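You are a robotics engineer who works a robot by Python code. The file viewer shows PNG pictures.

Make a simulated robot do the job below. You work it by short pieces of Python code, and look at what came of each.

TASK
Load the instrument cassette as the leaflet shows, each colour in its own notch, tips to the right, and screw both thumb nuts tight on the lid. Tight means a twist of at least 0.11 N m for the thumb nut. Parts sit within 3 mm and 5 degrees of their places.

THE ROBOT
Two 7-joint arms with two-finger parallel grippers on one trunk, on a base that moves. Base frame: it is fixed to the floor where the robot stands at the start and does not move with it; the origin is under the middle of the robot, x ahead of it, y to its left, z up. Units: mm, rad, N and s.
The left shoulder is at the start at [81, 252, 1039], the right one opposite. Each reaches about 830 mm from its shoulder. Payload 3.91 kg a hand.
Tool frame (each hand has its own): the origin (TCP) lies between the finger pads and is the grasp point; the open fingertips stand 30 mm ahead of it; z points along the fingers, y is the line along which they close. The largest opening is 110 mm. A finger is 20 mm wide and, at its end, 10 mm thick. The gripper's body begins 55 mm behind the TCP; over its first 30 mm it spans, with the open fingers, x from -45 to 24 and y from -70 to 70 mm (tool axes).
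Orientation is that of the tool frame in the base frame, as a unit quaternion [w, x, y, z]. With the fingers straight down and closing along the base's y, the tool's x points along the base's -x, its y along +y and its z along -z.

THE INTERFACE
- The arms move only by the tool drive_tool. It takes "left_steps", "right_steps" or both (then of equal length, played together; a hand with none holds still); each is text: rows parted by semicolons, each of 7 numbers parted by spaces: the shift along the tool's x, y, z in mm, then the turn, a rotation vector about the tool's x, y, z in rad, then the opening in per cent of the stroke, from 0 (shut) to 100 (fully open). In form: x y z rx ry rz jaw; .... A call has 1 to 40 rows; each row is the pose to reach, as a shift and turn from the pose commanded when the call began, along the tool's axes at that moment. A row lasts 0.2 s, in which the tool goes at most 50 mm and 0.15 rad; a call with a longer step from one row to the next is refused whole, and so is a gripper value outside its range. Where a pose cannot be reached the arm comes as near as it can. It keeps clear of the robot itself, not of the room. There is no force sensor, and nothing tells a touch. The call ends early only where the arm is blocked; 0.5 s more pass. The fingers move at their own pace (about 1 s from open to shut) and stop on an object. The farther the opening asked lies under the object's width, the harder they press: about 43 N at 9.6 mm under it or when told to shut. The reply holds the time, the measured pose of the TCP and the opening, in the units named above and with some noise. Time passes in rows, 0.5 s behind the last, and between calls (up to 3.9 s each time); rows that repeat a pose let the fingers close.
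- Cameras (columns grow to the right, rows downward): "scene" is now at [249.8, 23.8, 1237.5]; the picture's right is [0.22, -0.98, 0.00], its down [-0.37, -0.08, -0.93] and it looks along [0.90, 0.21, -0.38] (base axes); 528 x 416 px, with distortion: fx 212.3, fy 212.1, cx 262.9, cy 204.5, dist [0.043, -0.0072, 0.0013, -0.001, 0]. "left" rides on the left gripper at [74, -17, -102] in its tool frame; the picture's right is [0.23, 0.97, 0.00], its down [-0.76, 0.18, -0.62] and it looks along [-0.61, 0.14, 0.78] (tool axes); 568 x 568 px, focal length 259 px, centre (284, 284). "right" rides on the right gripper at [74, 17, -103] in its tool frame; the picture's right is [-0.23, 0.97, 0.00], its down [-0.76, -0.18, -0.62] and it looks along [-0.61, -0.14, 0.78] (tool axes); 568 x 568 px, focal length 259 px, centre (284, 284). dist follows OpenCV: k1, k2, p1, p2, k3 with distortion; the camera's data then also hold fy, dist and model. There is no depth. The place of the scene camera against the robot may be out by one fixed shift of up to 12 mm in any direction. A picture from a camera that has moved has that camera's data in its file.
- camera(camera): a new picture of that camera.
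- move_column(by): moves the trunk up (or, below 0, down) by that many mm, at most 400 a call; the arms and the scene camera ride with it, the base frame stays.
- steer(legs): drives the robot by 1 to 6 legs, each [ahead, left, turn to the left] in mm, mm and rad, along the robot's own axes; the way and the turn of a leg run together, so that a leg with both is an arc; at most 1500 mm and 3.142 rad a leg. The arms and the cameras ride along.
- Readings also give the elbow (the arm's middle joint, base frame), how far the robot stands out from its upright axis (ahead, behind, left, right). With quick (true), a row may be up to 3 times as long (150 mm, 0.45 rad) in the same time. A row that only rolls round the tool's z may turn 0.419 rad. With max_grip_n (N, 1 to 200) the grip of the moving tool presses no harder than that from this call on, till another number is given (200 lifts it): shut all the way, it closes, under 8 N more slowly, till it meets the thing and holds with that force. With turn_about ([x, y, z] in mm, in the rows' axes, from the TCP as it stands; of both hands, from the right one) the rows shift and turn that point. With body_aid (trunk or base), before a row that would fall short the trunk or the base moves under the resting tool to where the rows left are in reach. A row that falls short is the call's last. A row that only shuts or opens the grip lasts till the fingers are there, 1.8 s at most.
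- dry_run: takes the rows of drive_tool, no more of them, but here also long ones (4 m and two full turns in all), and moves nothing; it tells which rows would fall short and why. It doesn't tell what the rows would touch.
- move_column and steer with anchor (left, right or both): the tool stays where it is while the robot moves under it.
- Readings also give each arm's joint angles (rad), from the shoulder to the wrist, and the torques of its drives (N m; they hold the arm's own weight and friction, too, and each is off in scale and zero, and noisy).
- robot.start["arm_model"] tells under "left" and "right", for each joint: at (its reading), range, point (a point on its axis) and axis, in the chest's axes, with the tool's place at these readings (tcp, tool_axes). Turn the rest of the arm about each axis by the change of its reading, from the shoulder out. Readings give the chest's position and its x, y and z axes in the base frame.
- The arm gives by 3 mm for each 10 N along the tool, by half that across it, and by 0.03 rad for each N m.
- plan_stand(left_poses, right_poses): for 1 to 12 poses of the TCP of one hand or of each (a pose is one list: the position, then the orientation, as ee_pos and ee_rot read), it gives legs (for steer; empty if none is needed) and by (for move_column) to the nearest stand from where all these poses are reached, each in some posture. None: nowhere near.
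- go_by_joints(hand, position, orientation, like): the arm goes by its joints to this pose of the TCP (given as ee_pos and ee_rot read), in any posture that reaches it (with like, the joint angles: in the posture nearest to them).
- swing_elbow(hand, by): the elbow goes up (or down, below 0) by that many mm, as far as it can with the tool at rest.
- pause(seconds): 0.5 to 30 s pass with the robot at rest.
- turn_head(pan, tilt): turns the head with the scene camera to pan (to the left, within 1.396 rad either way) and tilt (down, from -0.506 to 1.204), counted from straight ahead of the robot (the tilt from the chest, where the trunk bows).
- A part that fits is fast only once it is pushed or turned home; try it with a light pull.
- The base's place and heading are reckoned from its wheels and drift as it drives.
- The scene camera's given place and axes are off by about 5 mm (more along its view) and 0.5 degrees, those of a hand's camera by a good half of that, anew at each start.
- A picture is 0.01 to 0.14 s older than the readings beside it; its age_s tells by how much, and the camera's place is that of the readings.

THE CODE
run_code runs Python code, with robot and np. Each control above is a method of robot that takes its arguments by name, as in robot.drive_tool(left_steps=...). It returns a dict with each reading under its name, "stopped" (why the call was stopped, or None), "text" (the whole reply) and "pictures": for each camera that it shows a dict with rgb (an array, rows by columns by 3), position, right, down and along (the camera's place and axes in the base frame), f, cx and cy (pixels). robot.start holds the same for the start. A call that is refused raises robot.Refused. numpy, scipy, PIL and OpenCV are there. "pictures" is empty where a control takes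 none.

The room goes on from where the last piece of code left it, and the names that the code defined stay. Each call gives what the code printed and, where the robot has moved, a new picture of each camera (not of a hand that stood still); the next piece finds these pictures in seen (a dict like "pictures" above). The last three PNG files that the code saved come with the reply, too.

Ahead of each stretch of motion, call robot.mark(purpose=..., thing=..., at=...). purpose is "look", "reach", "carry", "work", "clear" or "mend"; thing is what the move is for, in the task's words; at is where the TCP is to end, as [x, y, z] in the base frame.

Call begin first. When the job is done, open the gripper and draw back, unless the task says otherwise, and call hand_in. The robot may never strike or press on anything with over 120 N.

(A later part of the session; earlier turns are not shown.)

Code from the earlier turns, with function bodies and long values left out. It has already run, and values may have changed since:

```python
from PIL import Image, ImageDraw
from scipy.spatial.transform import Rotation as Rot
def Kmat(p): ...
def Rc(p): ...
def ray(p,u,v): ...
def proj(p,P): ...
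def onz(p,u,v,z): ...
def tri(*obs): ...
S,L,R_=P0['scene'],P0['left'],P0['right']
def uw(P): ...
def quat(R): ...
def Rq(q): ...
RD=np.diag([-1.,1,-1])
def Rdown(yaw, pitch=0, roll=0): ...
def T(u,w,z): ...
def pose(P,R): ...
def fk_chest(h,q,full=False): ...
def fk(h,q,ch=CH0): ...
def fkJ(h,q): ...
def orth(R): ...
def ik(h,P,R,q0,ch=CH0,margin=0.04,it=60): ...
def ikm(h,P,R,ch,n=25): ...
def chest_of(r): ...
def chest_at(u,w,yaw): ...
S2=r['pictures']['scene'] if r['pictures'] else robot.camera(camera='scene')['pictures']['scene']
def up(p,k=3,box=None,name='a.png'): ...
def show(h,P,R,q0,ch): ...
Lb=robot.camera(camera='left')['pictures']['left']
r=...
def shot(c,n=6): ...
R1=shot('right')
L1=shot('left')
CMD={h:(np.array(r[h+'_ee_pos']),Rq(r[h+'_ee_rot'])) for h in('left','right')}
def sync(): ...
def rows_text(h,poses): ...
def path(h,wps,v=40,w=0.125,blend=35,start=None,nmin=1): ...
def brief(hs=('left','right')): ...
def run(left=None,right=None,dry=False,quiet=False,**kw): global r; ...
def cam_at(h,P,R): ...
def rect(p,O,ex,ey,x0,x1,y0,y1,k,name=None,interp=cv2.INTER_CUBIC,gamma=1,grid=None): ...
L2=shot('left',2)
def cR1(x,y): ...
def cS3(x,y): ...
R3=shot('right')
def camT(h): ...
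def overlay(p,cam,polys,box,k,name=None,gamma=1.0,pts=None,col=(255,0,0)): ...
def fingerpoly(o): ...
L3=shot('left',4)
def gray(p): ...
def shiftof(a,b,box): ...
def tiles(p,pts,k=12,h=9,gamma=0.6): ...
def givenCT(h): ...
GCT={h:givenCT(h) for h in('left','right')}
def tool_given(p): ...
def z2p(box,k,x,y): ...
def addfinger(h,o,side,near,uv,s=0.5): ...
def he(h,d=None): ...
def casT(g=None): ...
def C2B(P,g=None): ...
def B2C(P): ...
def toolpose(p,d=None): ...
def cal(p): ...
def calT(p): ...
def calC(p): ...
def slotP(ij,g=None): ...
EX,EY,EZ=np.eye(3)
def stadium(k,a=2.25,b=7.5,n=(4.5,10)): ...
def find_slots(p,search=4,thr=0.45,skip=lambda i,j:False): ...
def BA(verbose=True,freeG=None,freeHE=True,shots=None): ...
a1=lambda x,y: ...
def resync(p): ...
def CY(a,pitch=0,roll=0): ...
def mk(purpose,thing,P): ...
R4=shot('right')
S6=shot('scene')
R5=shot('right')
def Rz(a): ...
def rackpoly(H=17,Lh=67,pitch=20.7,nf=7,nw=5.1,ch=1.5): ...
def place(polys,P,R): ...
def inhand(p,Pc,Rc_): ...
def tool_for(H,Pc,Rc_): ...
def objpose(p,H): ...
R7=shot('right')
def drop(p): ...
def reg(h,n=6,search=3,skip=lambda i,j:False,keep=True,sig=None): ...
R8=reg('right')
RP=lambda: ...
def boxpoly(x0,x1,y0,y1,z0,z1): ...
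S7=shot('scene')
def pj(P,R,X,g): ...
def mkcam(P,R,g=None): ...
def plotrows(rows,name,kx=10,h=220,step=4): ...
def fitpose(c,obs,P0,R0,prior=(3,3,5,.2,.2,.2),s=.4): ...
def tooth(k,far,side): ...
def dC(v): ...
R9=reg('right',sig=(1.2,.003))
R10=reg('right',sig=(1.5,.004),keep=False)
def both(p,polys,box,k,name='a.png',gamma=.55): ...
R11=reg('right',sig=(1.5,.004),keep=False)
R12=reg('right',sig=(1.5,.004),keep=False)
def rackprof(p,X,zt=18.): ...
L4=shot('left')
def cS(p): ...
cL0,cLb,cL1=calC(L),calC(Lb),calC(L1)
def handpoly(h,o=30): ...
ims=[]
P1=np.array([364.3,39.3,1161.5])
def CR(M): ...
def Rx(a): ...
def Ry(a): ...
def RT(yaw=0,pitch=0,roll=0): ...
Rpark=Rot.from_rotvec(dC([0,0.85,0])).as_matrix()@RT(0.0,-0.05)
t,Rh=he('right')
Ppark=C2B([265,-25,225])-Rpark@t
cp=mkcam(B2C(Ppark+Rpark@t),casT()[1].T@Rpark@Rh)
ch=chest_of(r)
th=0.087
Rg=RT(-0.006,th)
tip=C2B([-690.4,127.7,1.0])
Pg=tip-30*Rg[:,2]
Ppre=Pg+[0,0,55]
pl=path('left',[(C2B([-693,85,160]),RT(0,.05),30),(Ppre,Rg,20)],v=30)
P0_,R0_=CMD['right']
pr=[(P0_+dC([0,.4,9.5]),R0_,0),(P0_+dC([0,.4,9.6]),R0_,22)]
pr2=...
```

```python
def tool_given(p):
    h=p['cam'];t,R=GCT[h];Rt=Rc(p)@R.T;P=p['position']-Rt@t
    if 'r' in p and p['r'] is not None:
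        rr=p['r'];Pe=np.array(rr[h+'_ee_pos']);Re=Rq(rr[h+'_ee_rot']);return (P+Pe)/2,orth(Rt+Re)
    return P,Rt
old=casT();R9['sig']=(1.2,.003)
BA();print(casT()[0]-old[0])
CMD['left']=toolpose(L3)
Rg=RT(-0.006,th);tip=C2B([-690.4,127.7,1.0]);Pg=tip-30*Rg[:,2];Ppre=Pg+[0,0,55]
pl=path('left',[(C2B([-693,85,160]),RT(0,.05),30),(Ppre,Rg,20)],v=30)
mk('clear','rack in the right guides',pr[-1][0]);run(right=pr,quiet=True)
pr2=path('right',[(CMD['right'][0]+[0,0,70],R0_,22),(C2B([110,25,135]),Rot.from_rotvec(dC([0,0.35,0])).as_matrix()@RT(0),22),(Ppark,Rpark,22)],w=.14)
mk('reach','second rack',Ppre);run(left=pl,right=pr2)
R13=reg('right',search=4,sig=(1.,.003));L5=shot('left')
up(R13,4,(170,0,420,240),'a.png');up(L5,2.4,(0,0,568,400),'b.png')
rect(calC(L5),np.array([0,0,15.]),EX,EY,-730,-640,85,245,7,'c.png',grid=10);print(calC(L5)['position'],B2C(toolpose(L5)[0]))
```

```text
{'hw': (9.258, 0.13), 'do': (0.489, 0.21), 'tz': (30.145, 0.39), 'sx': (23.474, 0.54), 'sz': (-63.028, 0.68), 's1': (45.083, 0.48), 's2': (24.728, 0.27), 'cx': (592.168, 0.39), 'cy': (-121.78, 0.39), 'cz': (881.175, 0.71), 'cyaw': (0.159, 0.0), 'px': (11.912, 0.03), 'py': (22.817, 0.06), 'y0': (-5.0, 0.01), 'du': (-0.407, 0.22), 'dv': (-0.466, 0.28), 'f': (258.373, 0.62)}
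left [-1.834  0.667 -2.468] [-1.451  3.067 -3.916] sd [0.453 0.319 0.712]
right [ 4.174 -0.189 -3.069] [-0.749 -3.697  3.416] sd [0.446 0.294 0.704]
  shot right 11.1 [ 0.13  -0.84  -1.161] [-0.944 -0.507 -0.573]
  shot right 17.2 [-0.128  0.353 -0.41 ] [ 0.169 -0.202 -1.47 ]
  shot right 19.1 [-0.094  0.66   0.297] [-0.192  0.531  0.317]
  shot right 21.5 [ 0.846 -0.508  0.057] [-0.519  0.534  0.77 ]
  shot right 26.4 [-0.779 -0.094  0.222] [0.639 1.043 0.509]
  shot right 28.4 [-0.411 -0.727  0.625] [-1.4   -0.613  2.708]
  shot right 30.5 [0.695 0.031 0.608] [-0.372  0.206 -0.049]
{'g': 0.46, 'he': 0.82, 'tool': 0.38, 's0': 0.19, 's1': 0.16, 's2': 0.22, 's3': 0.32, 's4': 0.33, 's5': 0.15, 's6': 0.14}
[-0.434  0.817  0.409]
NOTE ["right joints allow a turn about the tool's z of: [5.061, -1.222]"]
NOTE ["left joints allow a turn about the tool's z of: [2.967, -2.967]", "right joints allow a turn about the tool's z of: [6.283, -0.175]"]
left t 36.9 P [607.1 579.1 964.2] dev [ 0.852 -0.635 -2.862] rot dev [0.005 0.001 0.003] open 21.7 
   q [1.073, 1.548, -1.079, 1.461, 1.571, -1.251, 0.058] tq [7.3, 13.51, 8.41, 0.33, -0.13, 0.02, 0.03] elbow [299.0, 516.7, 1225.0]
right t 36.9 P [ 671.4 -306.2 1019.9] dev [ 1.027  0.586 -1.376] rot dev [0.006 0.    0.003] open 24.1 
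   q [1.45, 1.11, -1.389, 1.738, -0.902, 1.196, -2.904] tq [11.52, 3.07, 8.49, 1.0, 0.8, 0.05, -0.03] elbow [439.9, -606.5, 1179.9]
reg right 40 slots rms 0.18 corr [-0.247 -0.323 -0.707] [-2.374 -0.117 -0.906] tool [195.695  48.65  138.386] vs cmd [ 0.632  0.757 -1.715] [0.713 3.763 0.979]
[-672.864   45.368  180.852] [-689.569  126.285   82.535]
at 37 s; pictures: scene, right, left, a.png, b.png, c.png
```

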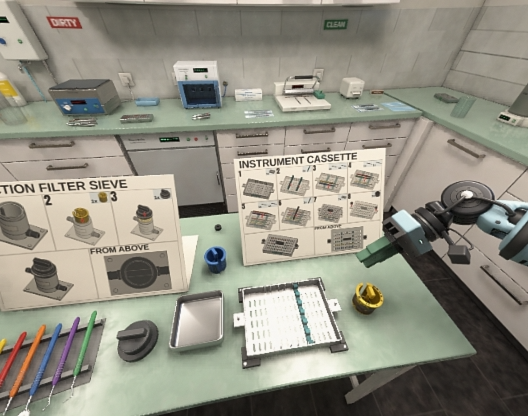

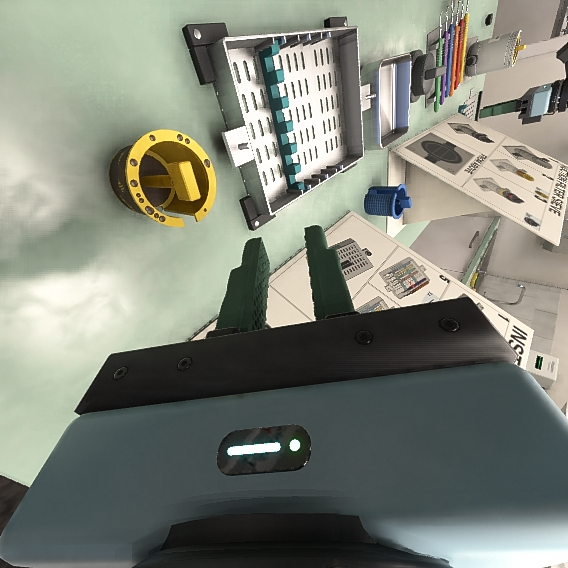

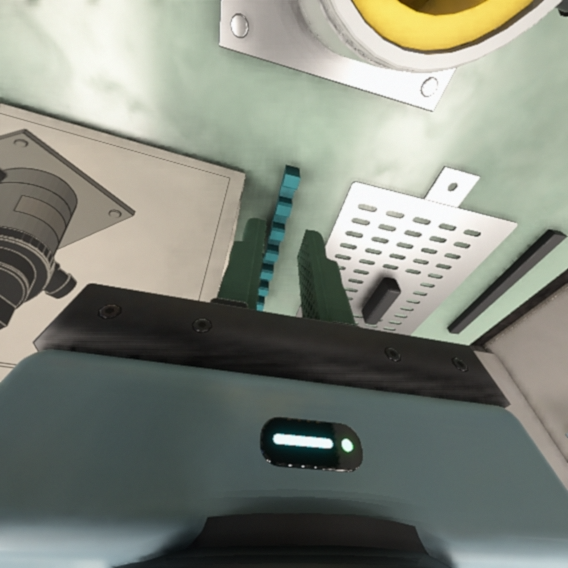

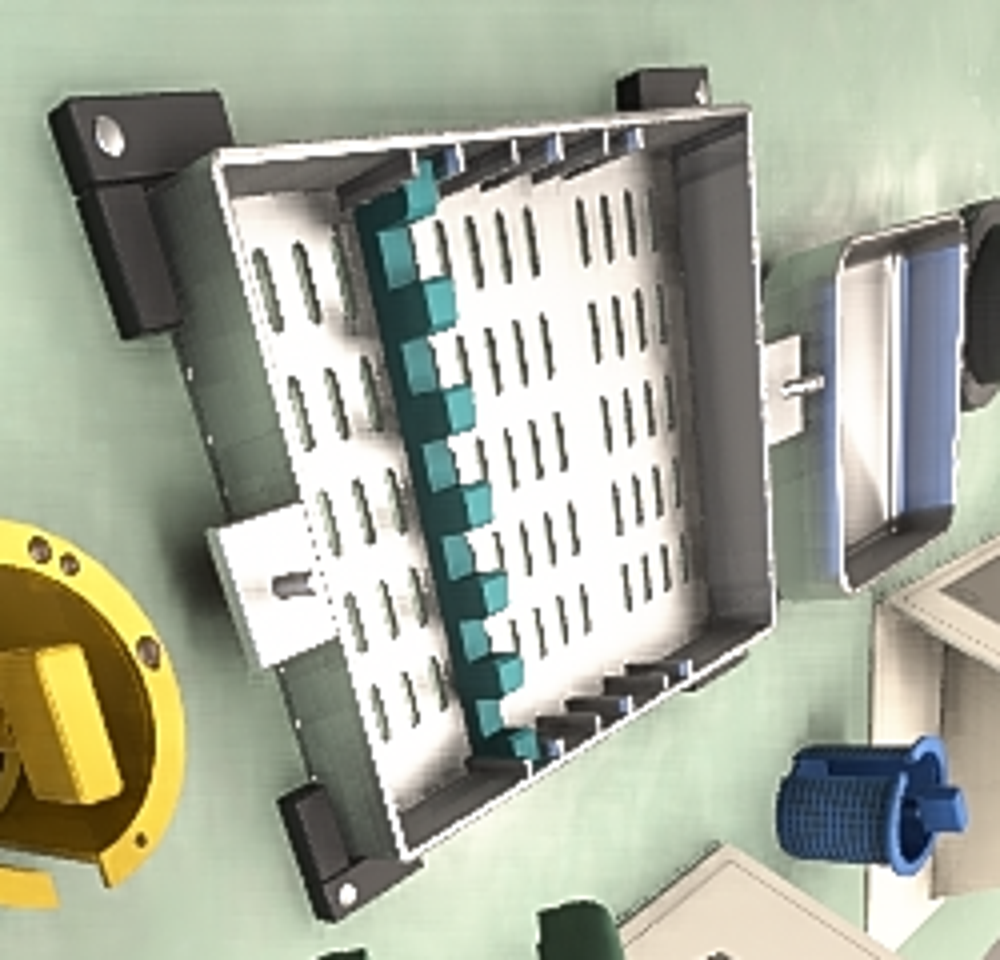

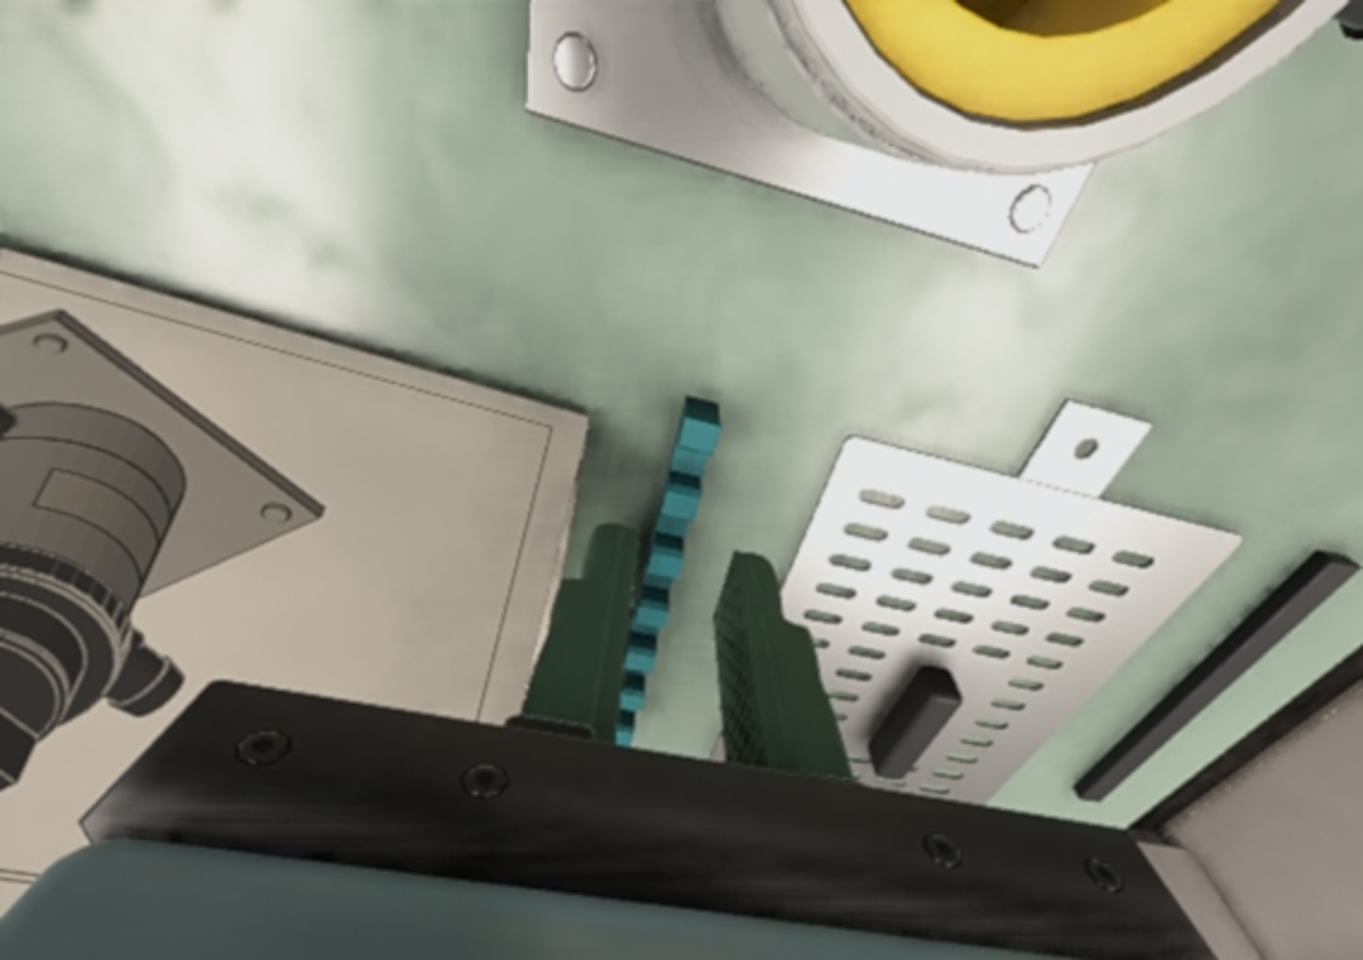

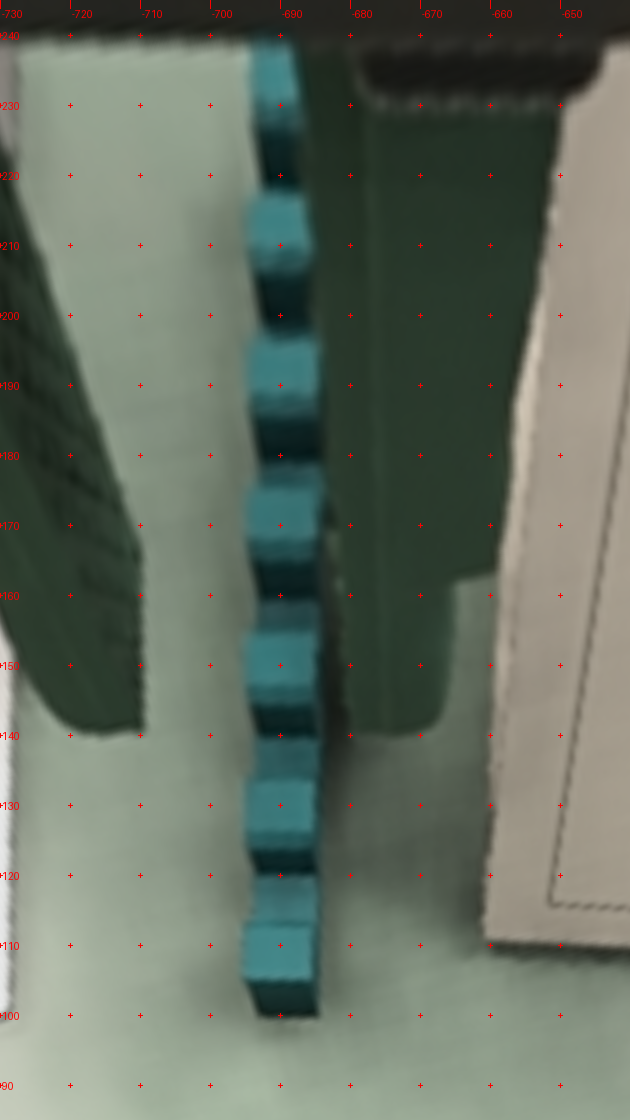

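```python
c13=calC(R13);print(c13['position'])
A=rect(c13,np.array([40.2,0,0]),EY,EZ,-75,75,-8,32,10,grid=5,gamma=.6)
B=rect(c13,np.array([0,0,0.]),EY,-EX,-75,75,-60,-10,10,grid=5,gamma=.8)
Image.fromarray(np.vstack([A,B])).save('a.png')
c5=calC(L5);im=rect(c5,np.array([-690.2,170,15.]),EY,-EX,-72,72,-2.5,2.5,10).astype(float)
plotrows([(np.arange(-72,72,.1),[im[...,1].mean(0),im[...,0].mean(0)],'L5')],'b.png',kx=11,h=260)
```

```text
[267.129 -24.15  222.861]
at 37 s; pictures: a.png, b.png
```

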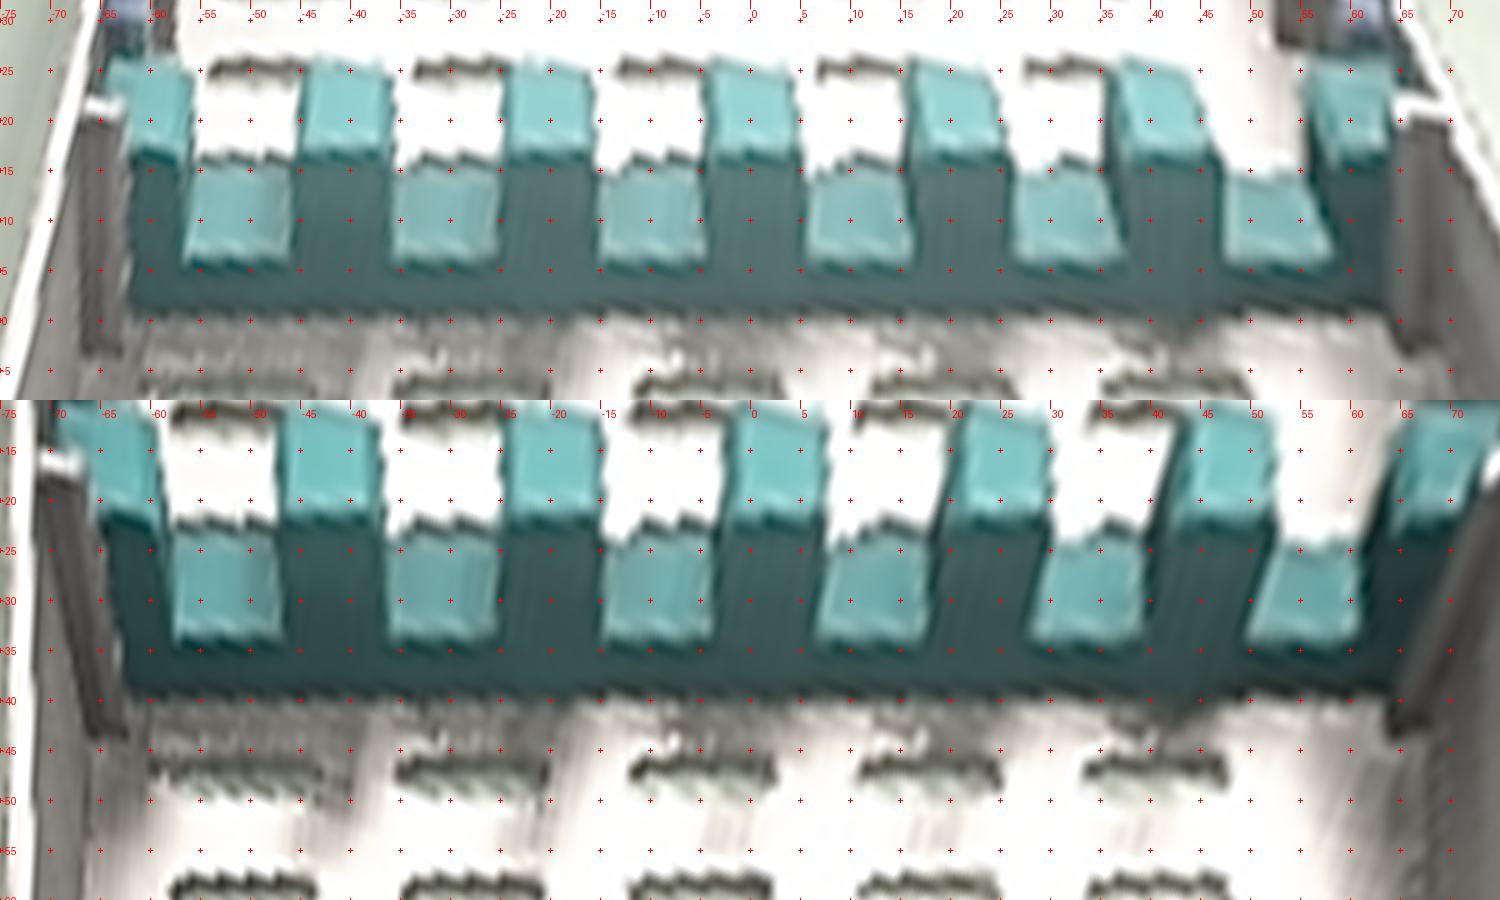

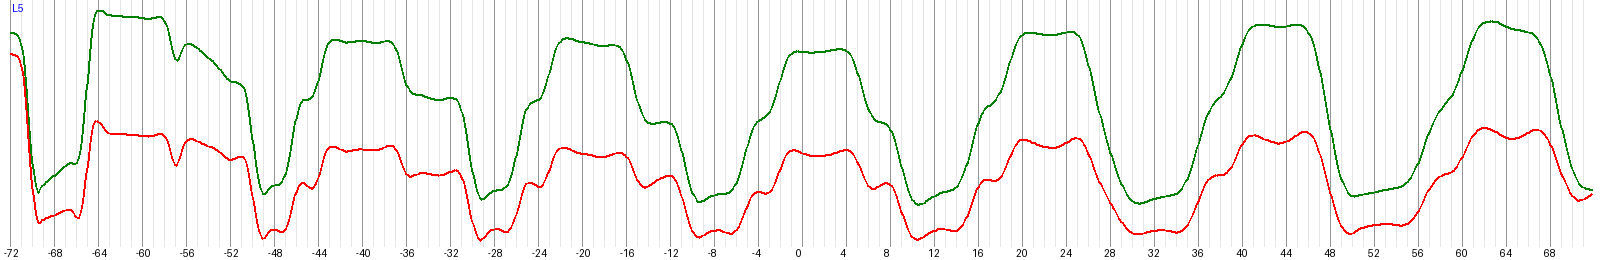

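```python
resync(L5)
Rg=RT(-0.009,th);tip=C2B([-690.0,129.3,5.2]);Pg=tip-30*Rg[:,2];P0_=CMD['left'][0]
pl=[(P0_+(Pg-P0_)*s,Rg,20) for s in(.12,.38,.64,.84,.96,1)]
mk('reach','second rack',Pg);run(left=pl)
L6=shot('left')
if not r['stopped'] and np.linalg.norm(np.array(r['left_ee_pos'])-Pg)<3.5:
    run(left=[(Pg,Rg,0)],max_grip_n=18)
L7=shot('left');print(B2C(toolpose(L7)[0]))
Image.fromarray(np.hstack([np.array(up(p,4,(210,110,360,330),'a.png')) for p in(L6,L7)])).save('a.png')
```

```text
resync left [ 1.311 -0.647 -3.352] [4.397 1.863 4.968]
NOTE ["left joints allow a turn about the tool's z of: [2.967, -2.967]"]
left t 38.4 P [606.9 579.6 917.1] dev [-0.99  -0.002  0.838] rot dev [-0.003  0.003 -0.002] open 21.7 
   q [1.005, 1.497, -1.117, 1.398, 1.58, -1.143, 0.024] tq [7.41, 13.95, 7.98, 0.16, -0.2, 0.04, 0.06] elbow [307.4, 514.5, 1208.2]
NOTE ["left joints allow a turn about the tool's z of: [2.967, -2.967]"]
left t 39.6 P [606.9 579.6 917. ] dev [-0.99  -0.002  0.738] rot dev [-0.003  0.003 -0.002] open 9.2 
   q [1.005, 1.497, -1.117, 1.4, 1.578, -1.143, 0.024] tq [7.59, 14.14, 8.08, 0.26, -0.12, 0.01, 0.01] elbow [307.4, 514.5, 1208.2]
[-691.457  125.849   35.427]
at 40 s; pictures: scene, left, a.png
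```

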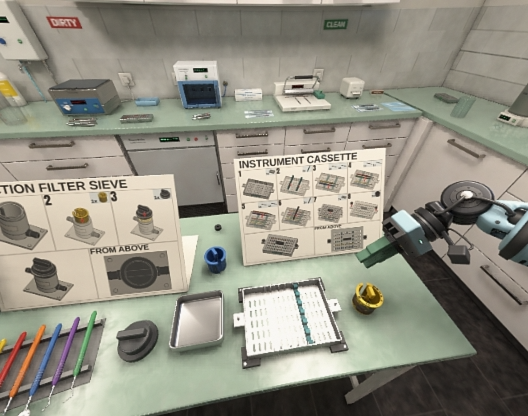

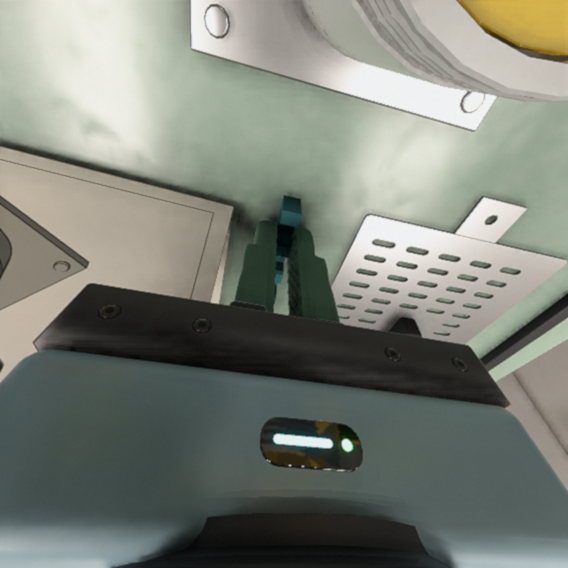

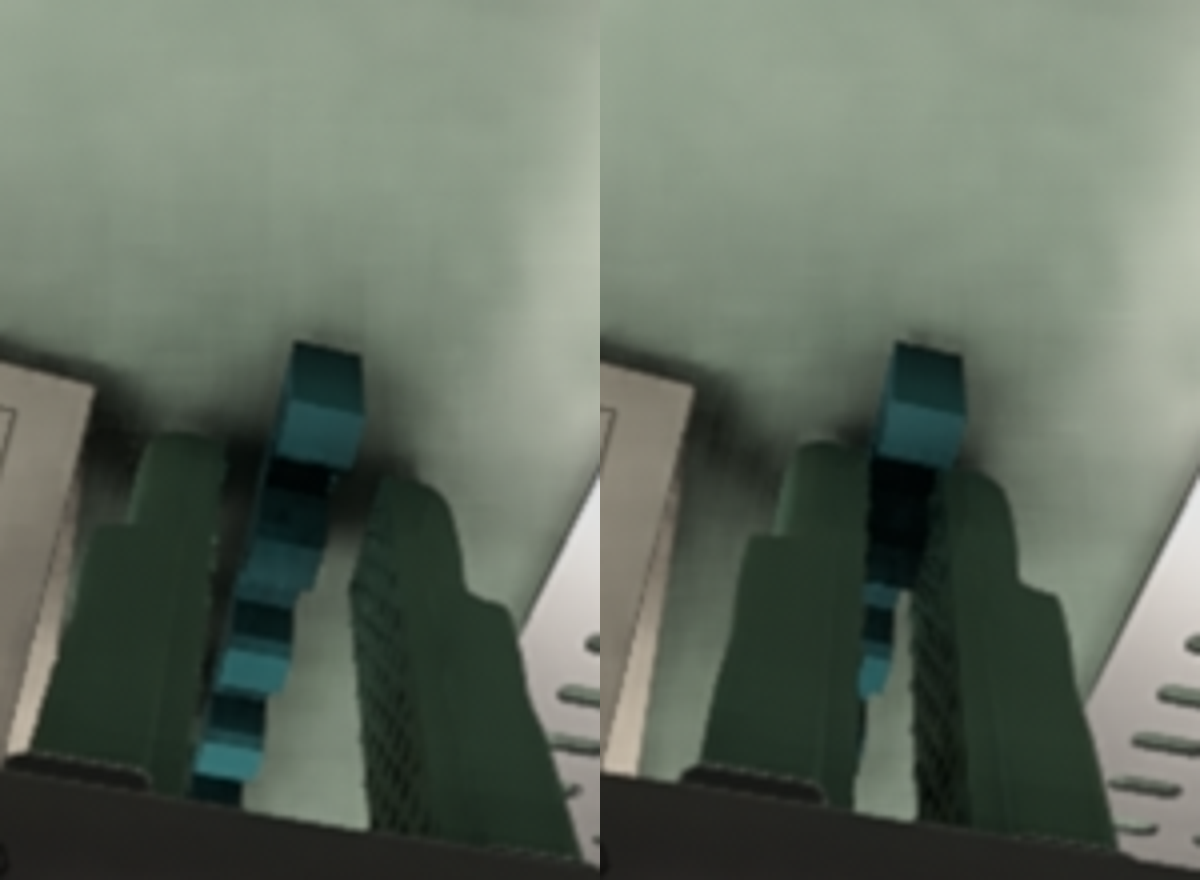

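```python
c6=calC(L6);im=rect(c6,np.array([-690.7,170,16.5]),EY,-EX,-82,30,-2.5,2.5,10).astype(float)
plotrows([(np.arange(-82,30,.1),[im[...,1].mean(0),im[...,0].mean(0)],str(c6['position']))],'a.png',kx=14,h=300)
Hk=inhand(L7,[-690.6,169.8,0.5],Rz(np.pi/2-0.009));print(Hk)
Pp,Rp=tool_for(Hk,[-35.7,0.3,24.3+7],Rz(np.pi/2));print(B2C(Pp))
P0_,R0_=CMD['left']
pl=path('left',[(P0_+dC([-2,-8,70]),R0_,0),(C2B([-680,60,175]),Rp,0),(C2B([-560,35,165]),Rp,0),(C2B([-340,35,135]),Rp,0),(C2B([-120,-15,115]),Rp,0),(Pp+[0,0,28],Rp,0),(Pp,Rp,0)],v=42)
print(np.array([B2C(x[0]) for x in pl]).round())
run(left=pl,dry=True)
```

```text
(array([-40.871,  -0.284,  38.494]), array([[-0.996,  0.001, -0.084],
       [ 0.002,  1.   , -0.003],
       [ 0.084, -0.003, -0.996]]))
[-36.161 -43.657  66.227]
[[-690.  125.   47.]
 [-691.  120.   83.]
 [-689.  105.  120.]
 [-684.   79.  152.]
 [-665.   59.  171.]
 [-627.   49.  171.]
 [-586.   41.  167.]
 [-545.   36.  163.]
 [-504.   35.  157.]
 [-463.   35.  152.]
 [-421.   35.  146.]
 [-379.   35.  140.]
 [-338.   33.  135.]
 [-298.   25.  131.]
 [-257.   16.  127.]
 [-216.    7.  124.]
 [-175.   -3.  120.]
 [-134.  -12.  116.]
 [ -94.  -24.  109.]
 [ -57.  -36.   98.]
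 [ -38.  -43.   78.]
 [ -36.  -44.   66.]]
22 rows: every row is in reach
at 40 s; pictures: scene, a.png
```

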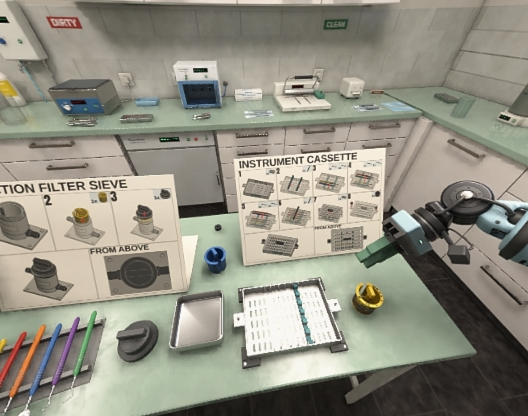

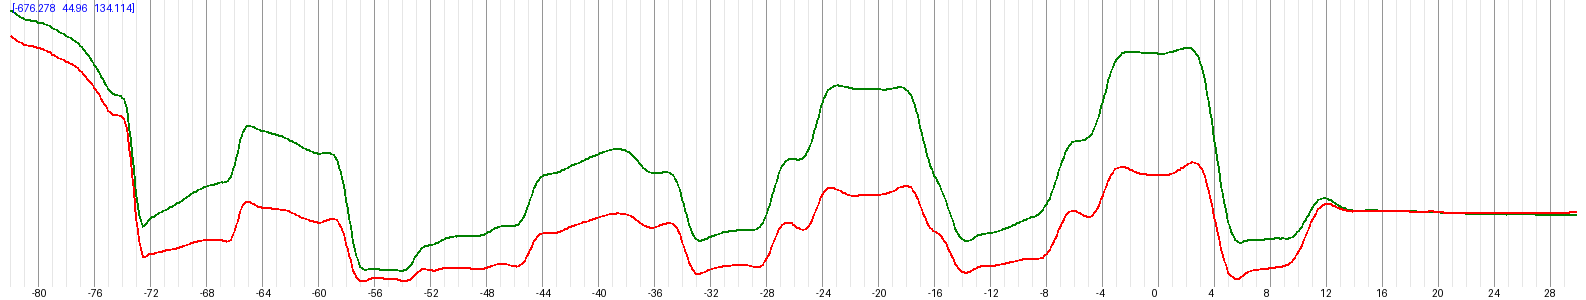

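```python
Hk=inhand(L7,[-690.7,171.1,-0.6],Rz(np.pi/2-0.009))
Pp,Rp=tool_for(Hk,[-35.7,0.3,24.3+9],Rz(np.pi/2));print(B2C(Pp))
pl=path('left',[(P0_+dC([-2,-8,70]),R0_,0),(C2B([-683,55,178]),Rp,0),(C2B([-560,28,170]),Rp,0),(C2B([-340,25,148]),Rp,0),(C2B([-120,-20,120]),Rp,0),(Pp+[0,0,30],Rp,0),(Pp,Rp,0)],v=42)
mk('carry','second rack into the left guides',Pp);run(left=pl)
L8=reg('left',search=5,sig=(1.5,.003));R14=reg('right',sig=(1.,.003),keep=False)
up(L8,2.4,(0,0,568,400),'a.png');up(R14,4,(200,0,450,240),'b.png')
```

```text
[-36.05  -44.956  69.327]
NOTE ["left joints allow a turn about the tool's z of: [5.061, -1.047]"]
left t 44.7 P [536.3 -90.  955.1] dev [-5.766  3.312  4.598] rot dev [-0.005 -0.    -0.009] open 9.2 
   q [1.478, 0.162, -1.593, 2.047, 1.171, -1.677, 2.009] tq [13.6, -1.02, 8.13, 3.11, -0.14, 0.02, -0.03] elbow [582.4, 209.6, 1130.4]
reg left 43 slots rms 0.18 corr [-0.019 -2.15  -0.357] [-0.507  0.498  0.744] tool [-38.219 -50.596  72.856] vs cmd [-2.169 -5.64   3.53 ] [-1.115 -5.832 -7.916]
reg right 39 slots rms 0.22 corr [-0.191 -0.376 -0.583] [-2.17   0.153 -0.455] tool [195.499  48.456 138.608] vs cmd [ 0.436  0.563 -1.493] [0.214 2.551 1.735]
at 45 s; pictures: scene, left, a.png, b.png
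```

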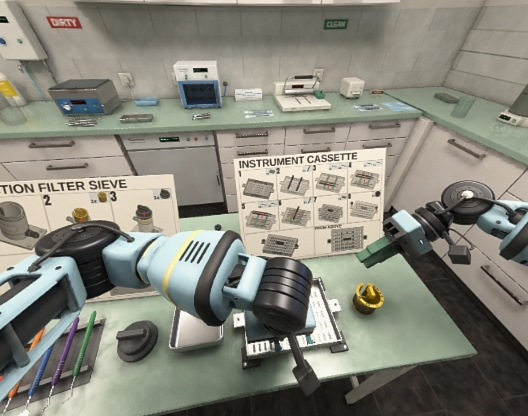

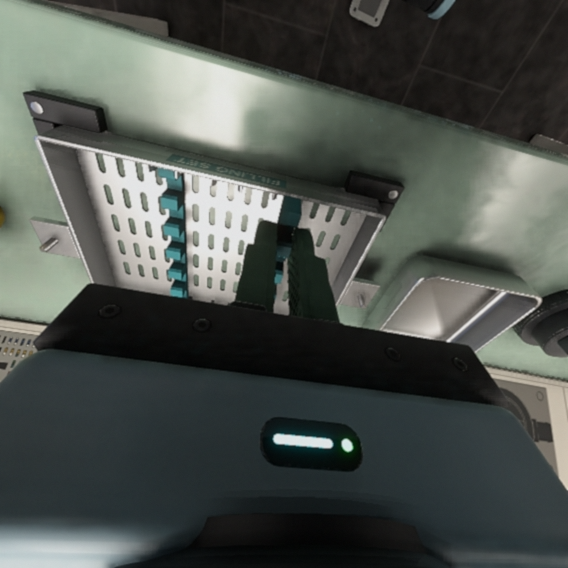

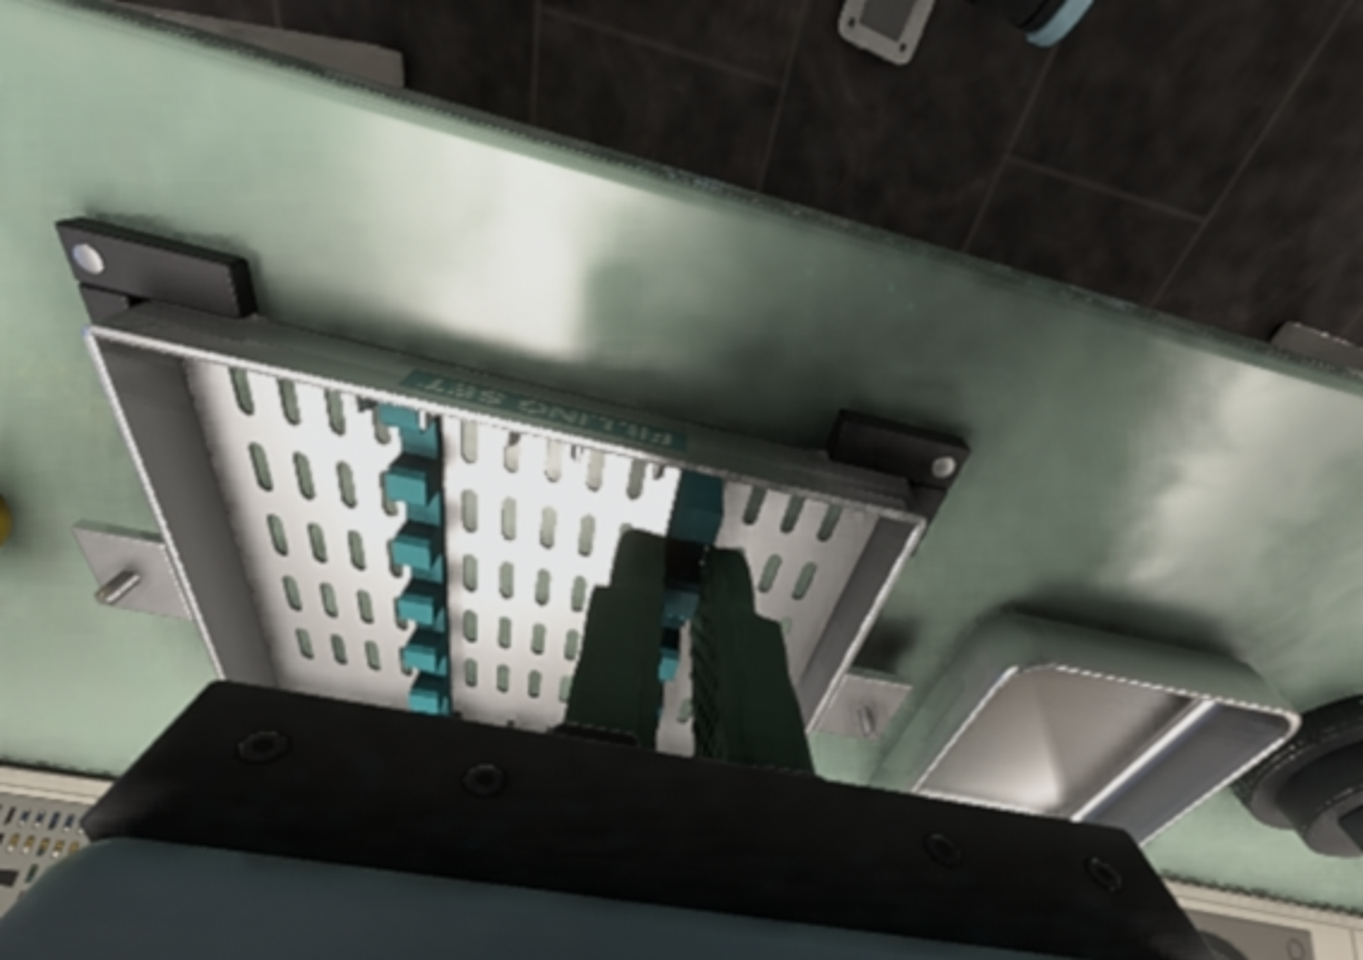

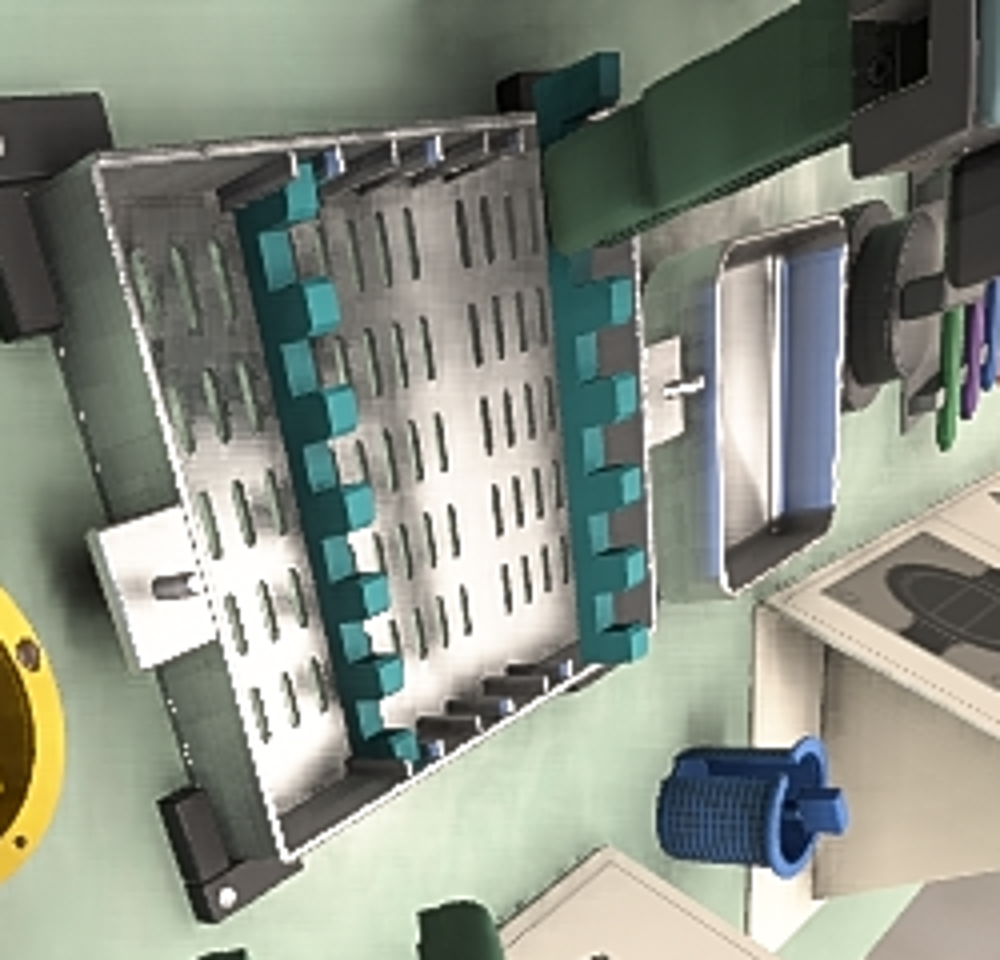

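```python
BA()
for p in(R14,):BA(False,freeG=[],freeHE=False,shots=[p])
Po,Ro=objpose(L8,Hk);print(Po,Rot.from_matrix(Ro@Rz(-np.pi/2)).as_rotvec())
RK=rackpoly(16,66.4,20.8,5,5.2,1.6)
c14=calC(R14);print(c14['position'])
A=rect(c14,np.array([Po[0]+5,0,0]),EY,EZ,-80,75,12,65,10,grid=5,gamma=.6)
B=rect(c14,np.array([-28.1,0,0]),EY,EZ,-80,75,5,35,10,grid=5,gamma=.8)
Image.fromarray(np.vstack([A,B])).save('a.png')
both(L8,place(RK,Po,Ro)+boxpoly(-97,97,-66.7,68,24.3,24.3)+[np.array([(x,-66.7,24),(x,-62,24)]) for x in(-43.3,-28.1,-8.6,8.6,28.1,43.3)],(240,175,330,310),8,'b.png')
both(R14,place(RK,Po,Ro),(310,5,380,180),7,'c.png')
```

```text
{'hw': (9.266, 0.13), 'do': (0.538, 0.2), 'tz': (30.123, 0.38), 'sx': (23.361, 0.49), 'sz': (-63.047, 0.64), 's1': (45.296, 0.43), 's2': (24.846, 0.24), 'cx': (592.17, 0.36), 'cy': (-121.595, 0.33), 'cz': (881.455, 0.6), 'cyaw': (0.159, 0.0), 'px': (11.91, 0.03), 'py': (22.82, 0.06), 'y0': (-5.0, 0.01), 'du': (-0.443, 0.21), 'dv': (-0.46, 0.27), 'f': (258.563, 0.54)}
left [-1.701  0.557 -2.72 ] [-1.608  3.111 -4.108] sd [0.42  0.271 0.675]
right [ 4.347 -0.045 -3.305] [-0.204 -3.941  4.004] sd [0.415 0.25  0.671]
  shot right 11.1 [ 0.129 -0.674 -1.065] [-0.67  -0.485 -0.512]
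  shot right 17.2 [-0.128  0.391 -0.396] [ 0.239 -0.147 -1.49 ]
  shot right 19.1 [-0.102  0.675  0.315] [-0.14   0.537  0.288]
  shot right 21.5 [ 0.848 -0.507  0.075] [-0.5    0.529  0.718]
  shot right 26.4 [-0.722  0.068  0.329] [0.953 1.01  0.593]
  shot right 28.4 [-0.337 -0.572  0.722] [-0.989 -0.643  2.824]
  shot right 30.5 [0.771 0.188 0.703] [0.008 0.174 0.05 ]
  shot right 36.9 [-0.252 -0.093 -0.538] [-1.859 -0.068 -0.622]
  shot left 44.7 [ 0.058 -1.918 -0.231] [-0.465  0.196  0.207]
{'g': 0.48, 'he': 0.86, 'tool': 0.37, 's0': 0.19, 's1': 0.16, 's2': 0.22, 's3': 0.32, 's4': 0.33, 's5': 0.15, 's6': 0.14, 's7': 0.18, 's8': 0.18}
[-37.309  -5.308  36.643] [-0.001 -0.006 -0.008]
[267.014 -24.3   223.341]
at 45 s; pictures: a.png, b.png, c.png
```

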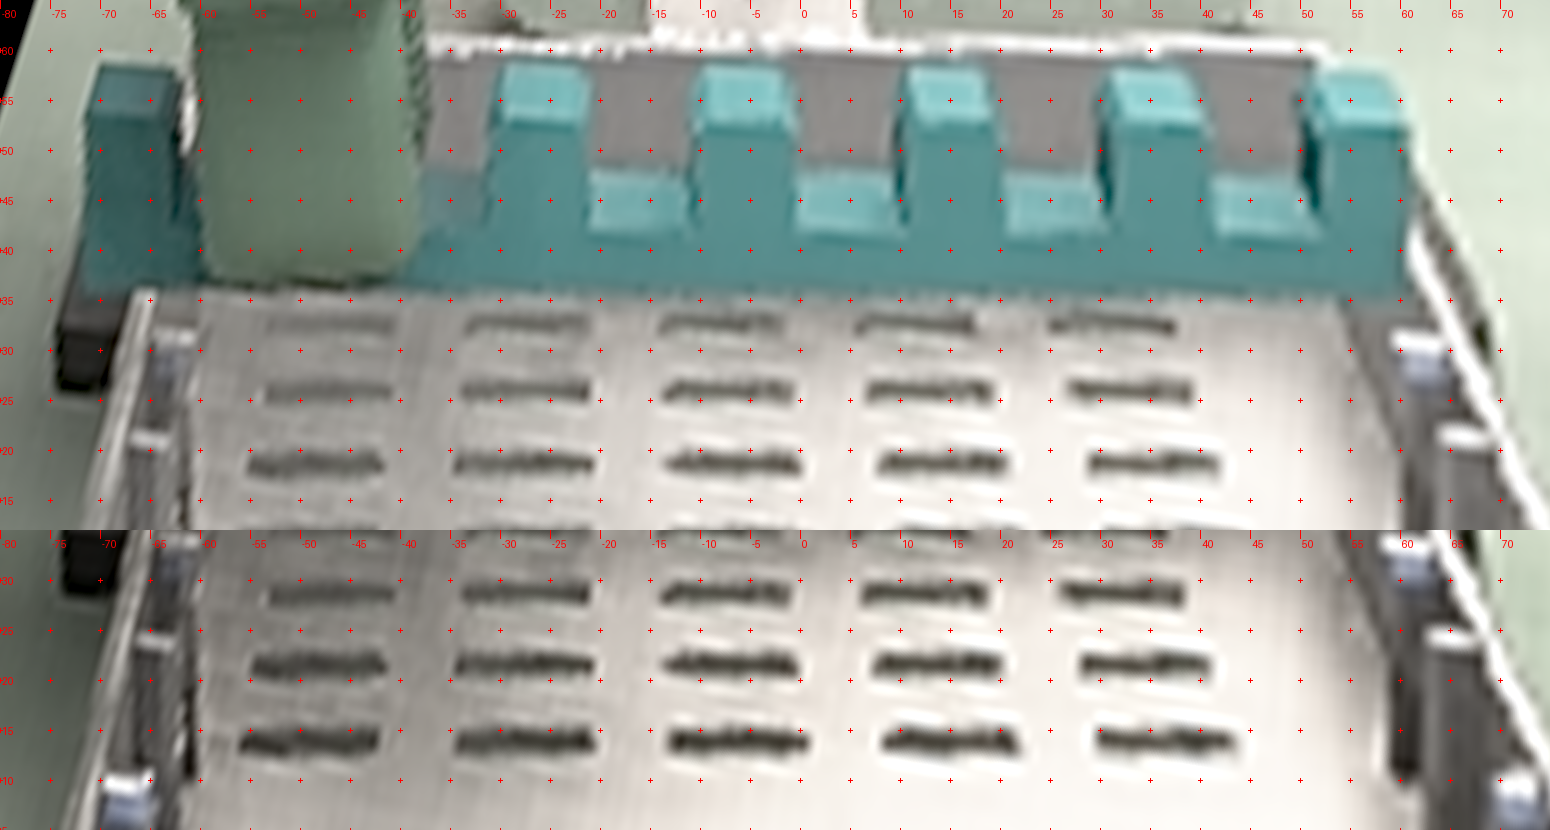

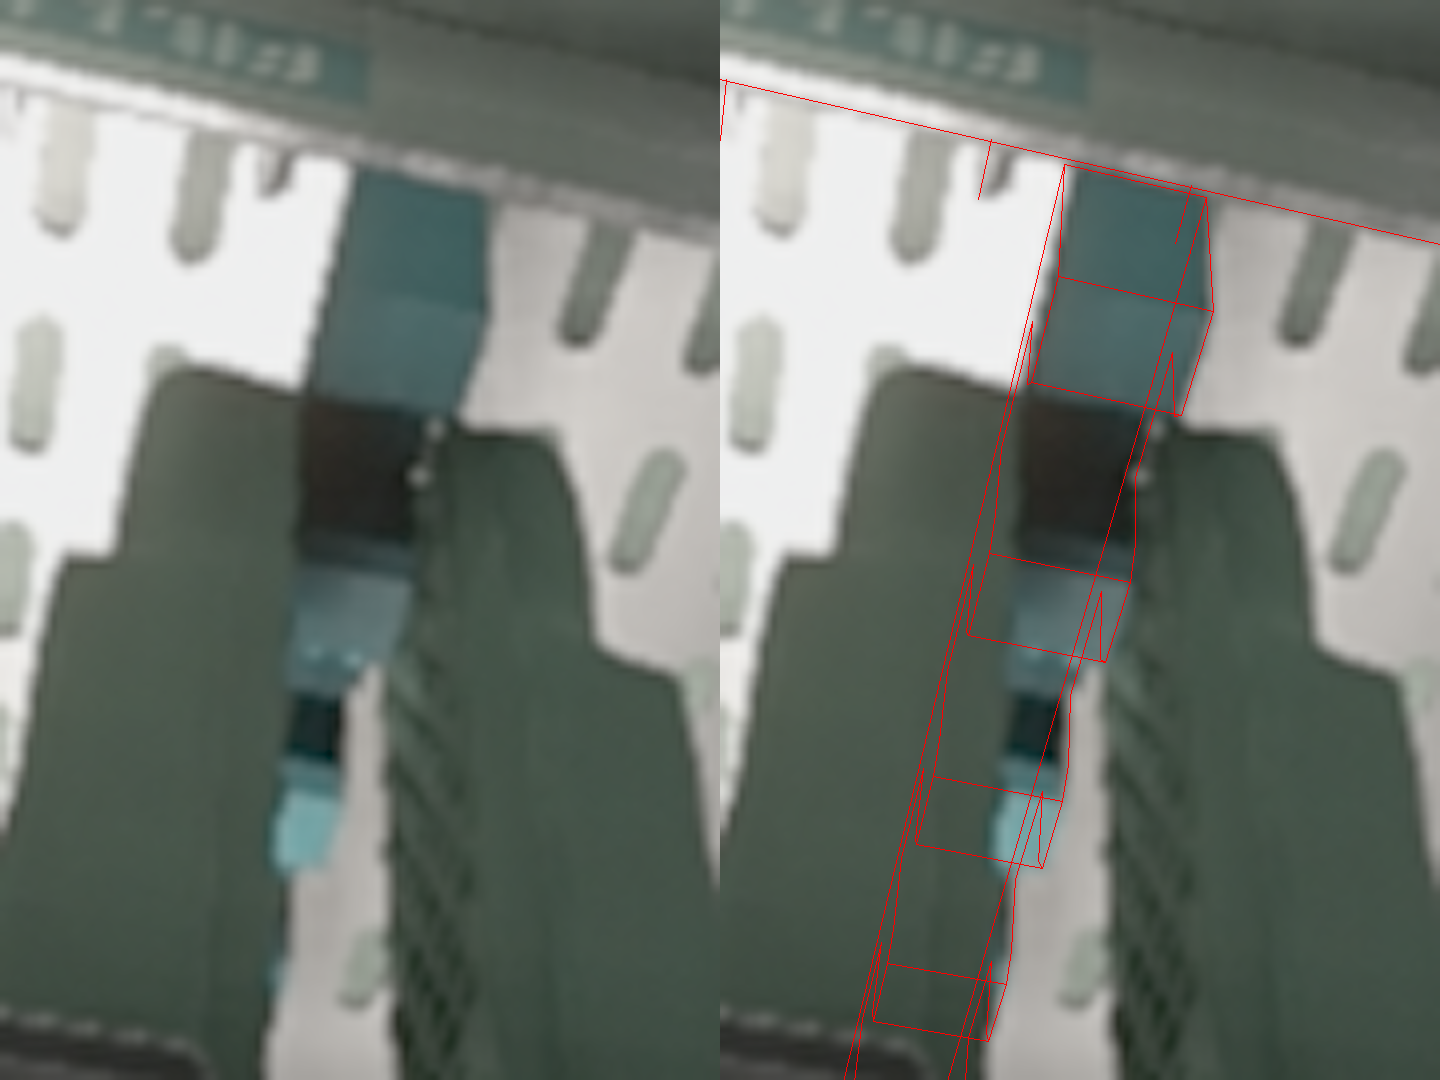

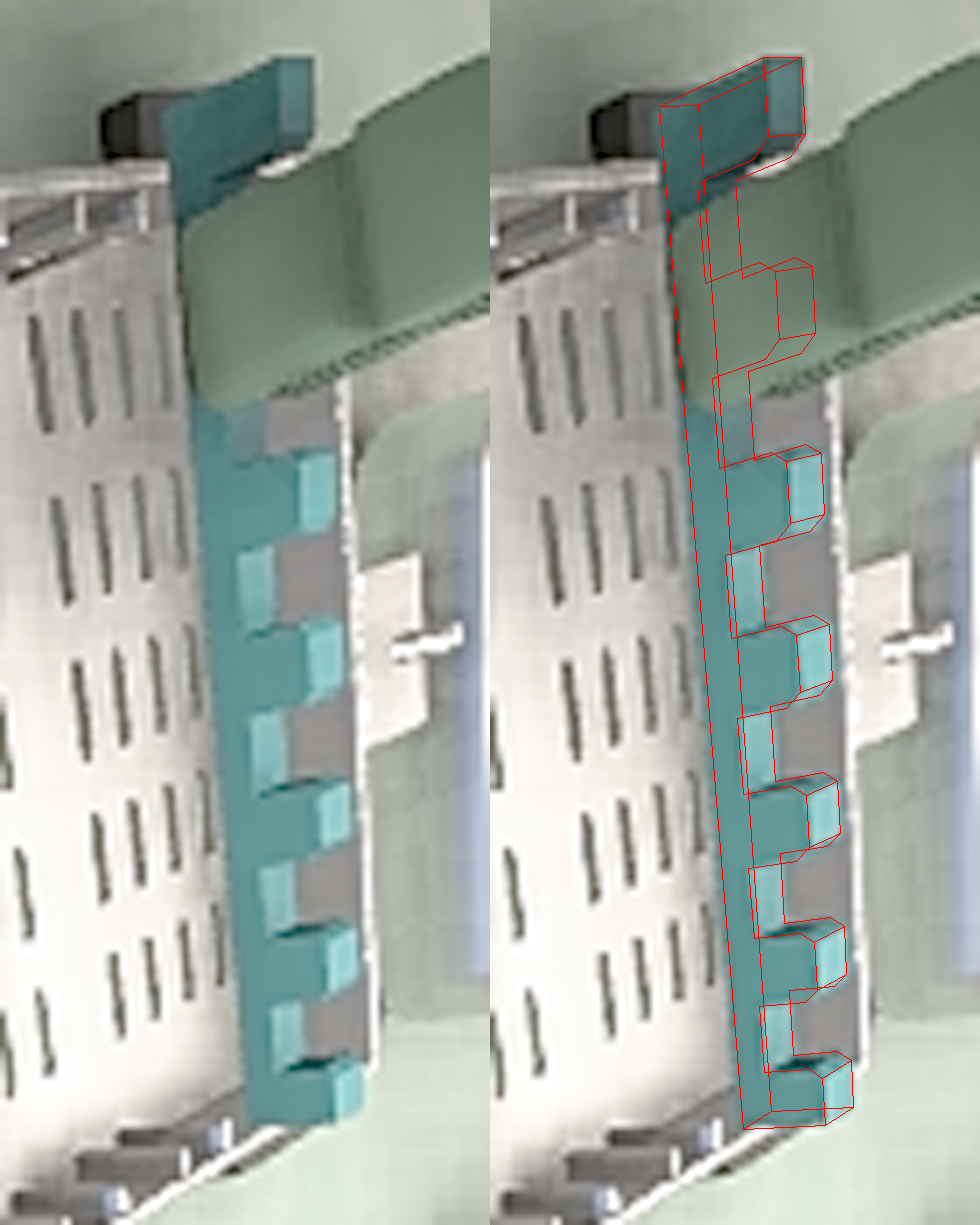

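```python
def aim(p,Pt,Rt):
    """command pose that brings the true tool (as measured in shot p, taken at the present command) to Pt,Rt"""
    h=p['cam'];P,R=toolpose(p);Pc,Rc0=p.setdefault('cmd',CMD[h]);return Pc+(Pt-P),orth(Rt@R.T@Rc0)
# re-centre the book-keeping frame of the left command on the measured pose
P,R=toolpose(L8);CMD['left']=(P,Rot.from_rotvec(np.array([0.001,0.001,0.002])).as_matrix()@R)
Hk=inhand(L8,Po+[-0.3,-0.1,0.1],Rot.from_rotvec([0,0,-0.002]).as_matrix()@Ro)
Pp,Rp=aim(L8,*tool_for(Hk,[-35.7,0.4,27.5],Rz(np.pi/2)))
P0_,R0_=CMD['left'];pl=[(P0_+(Pp-P0_)*np.array([a,a,b]),Rp,0) for a,b in((.5,.25),(.95,.7),(1,1))]
mk('carry','second rack into the left guides',Pp);run(left=pl)
L9=reg('left',sig=(1.5,.003));R15=reg('right',sig=(1.,.003),keep=False)
Po,Ro=objpose(L9,Hk);print(Po,Rot.from_matrix(Ro@Rz(-np.pi/2)).as_rotvec())
A=rect(calC(R15),np.array([Po[0]+5,0,0]),EY,EZ,-80,75,5,55,10,'a.png',grid=5,gamma=.7)
```

```text
NOTE ["left joints allow a turn about the tool's z of: [5.061, -1.222]"]
left t 45.5 P [543.1 -91.2 944.8] dev [ 0.76   2.258 -0.08 ] rot dev [0.003 0.001 0.003] open 9.2 
   q [1.466, 0.155, -1.606, 2.009, 1.157, -1.667, 1.995] tq [13.21, -1.03, 7.98, 3.15, -0.27, -0.01, 0.02] elbow [581.6, 206.5, 1124.3]
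reg left 42 slots rms 0.22 corr [ 0.659 -2.043 -0.346] [-0.359 -0.464 -1.149] tool [-35.401 -43.449  63.036] vs cmd [ 0.26   1.306 -0.388] [-0.209  2.023  2.364]
reg right 30 slots rms 0.19 corr [-0.188 -0.377 -0.481] [-1.177  0.423 -0.303] tool [195.474  48.523 138.159] vs cmd [ 0.249  0.581 -1.662] [-0.162  3.536  1.799]
[-35.751   1.667  27.066] [-0.001  0.003  0.004]
at 46 s; pictures: scene, left, a.png
```

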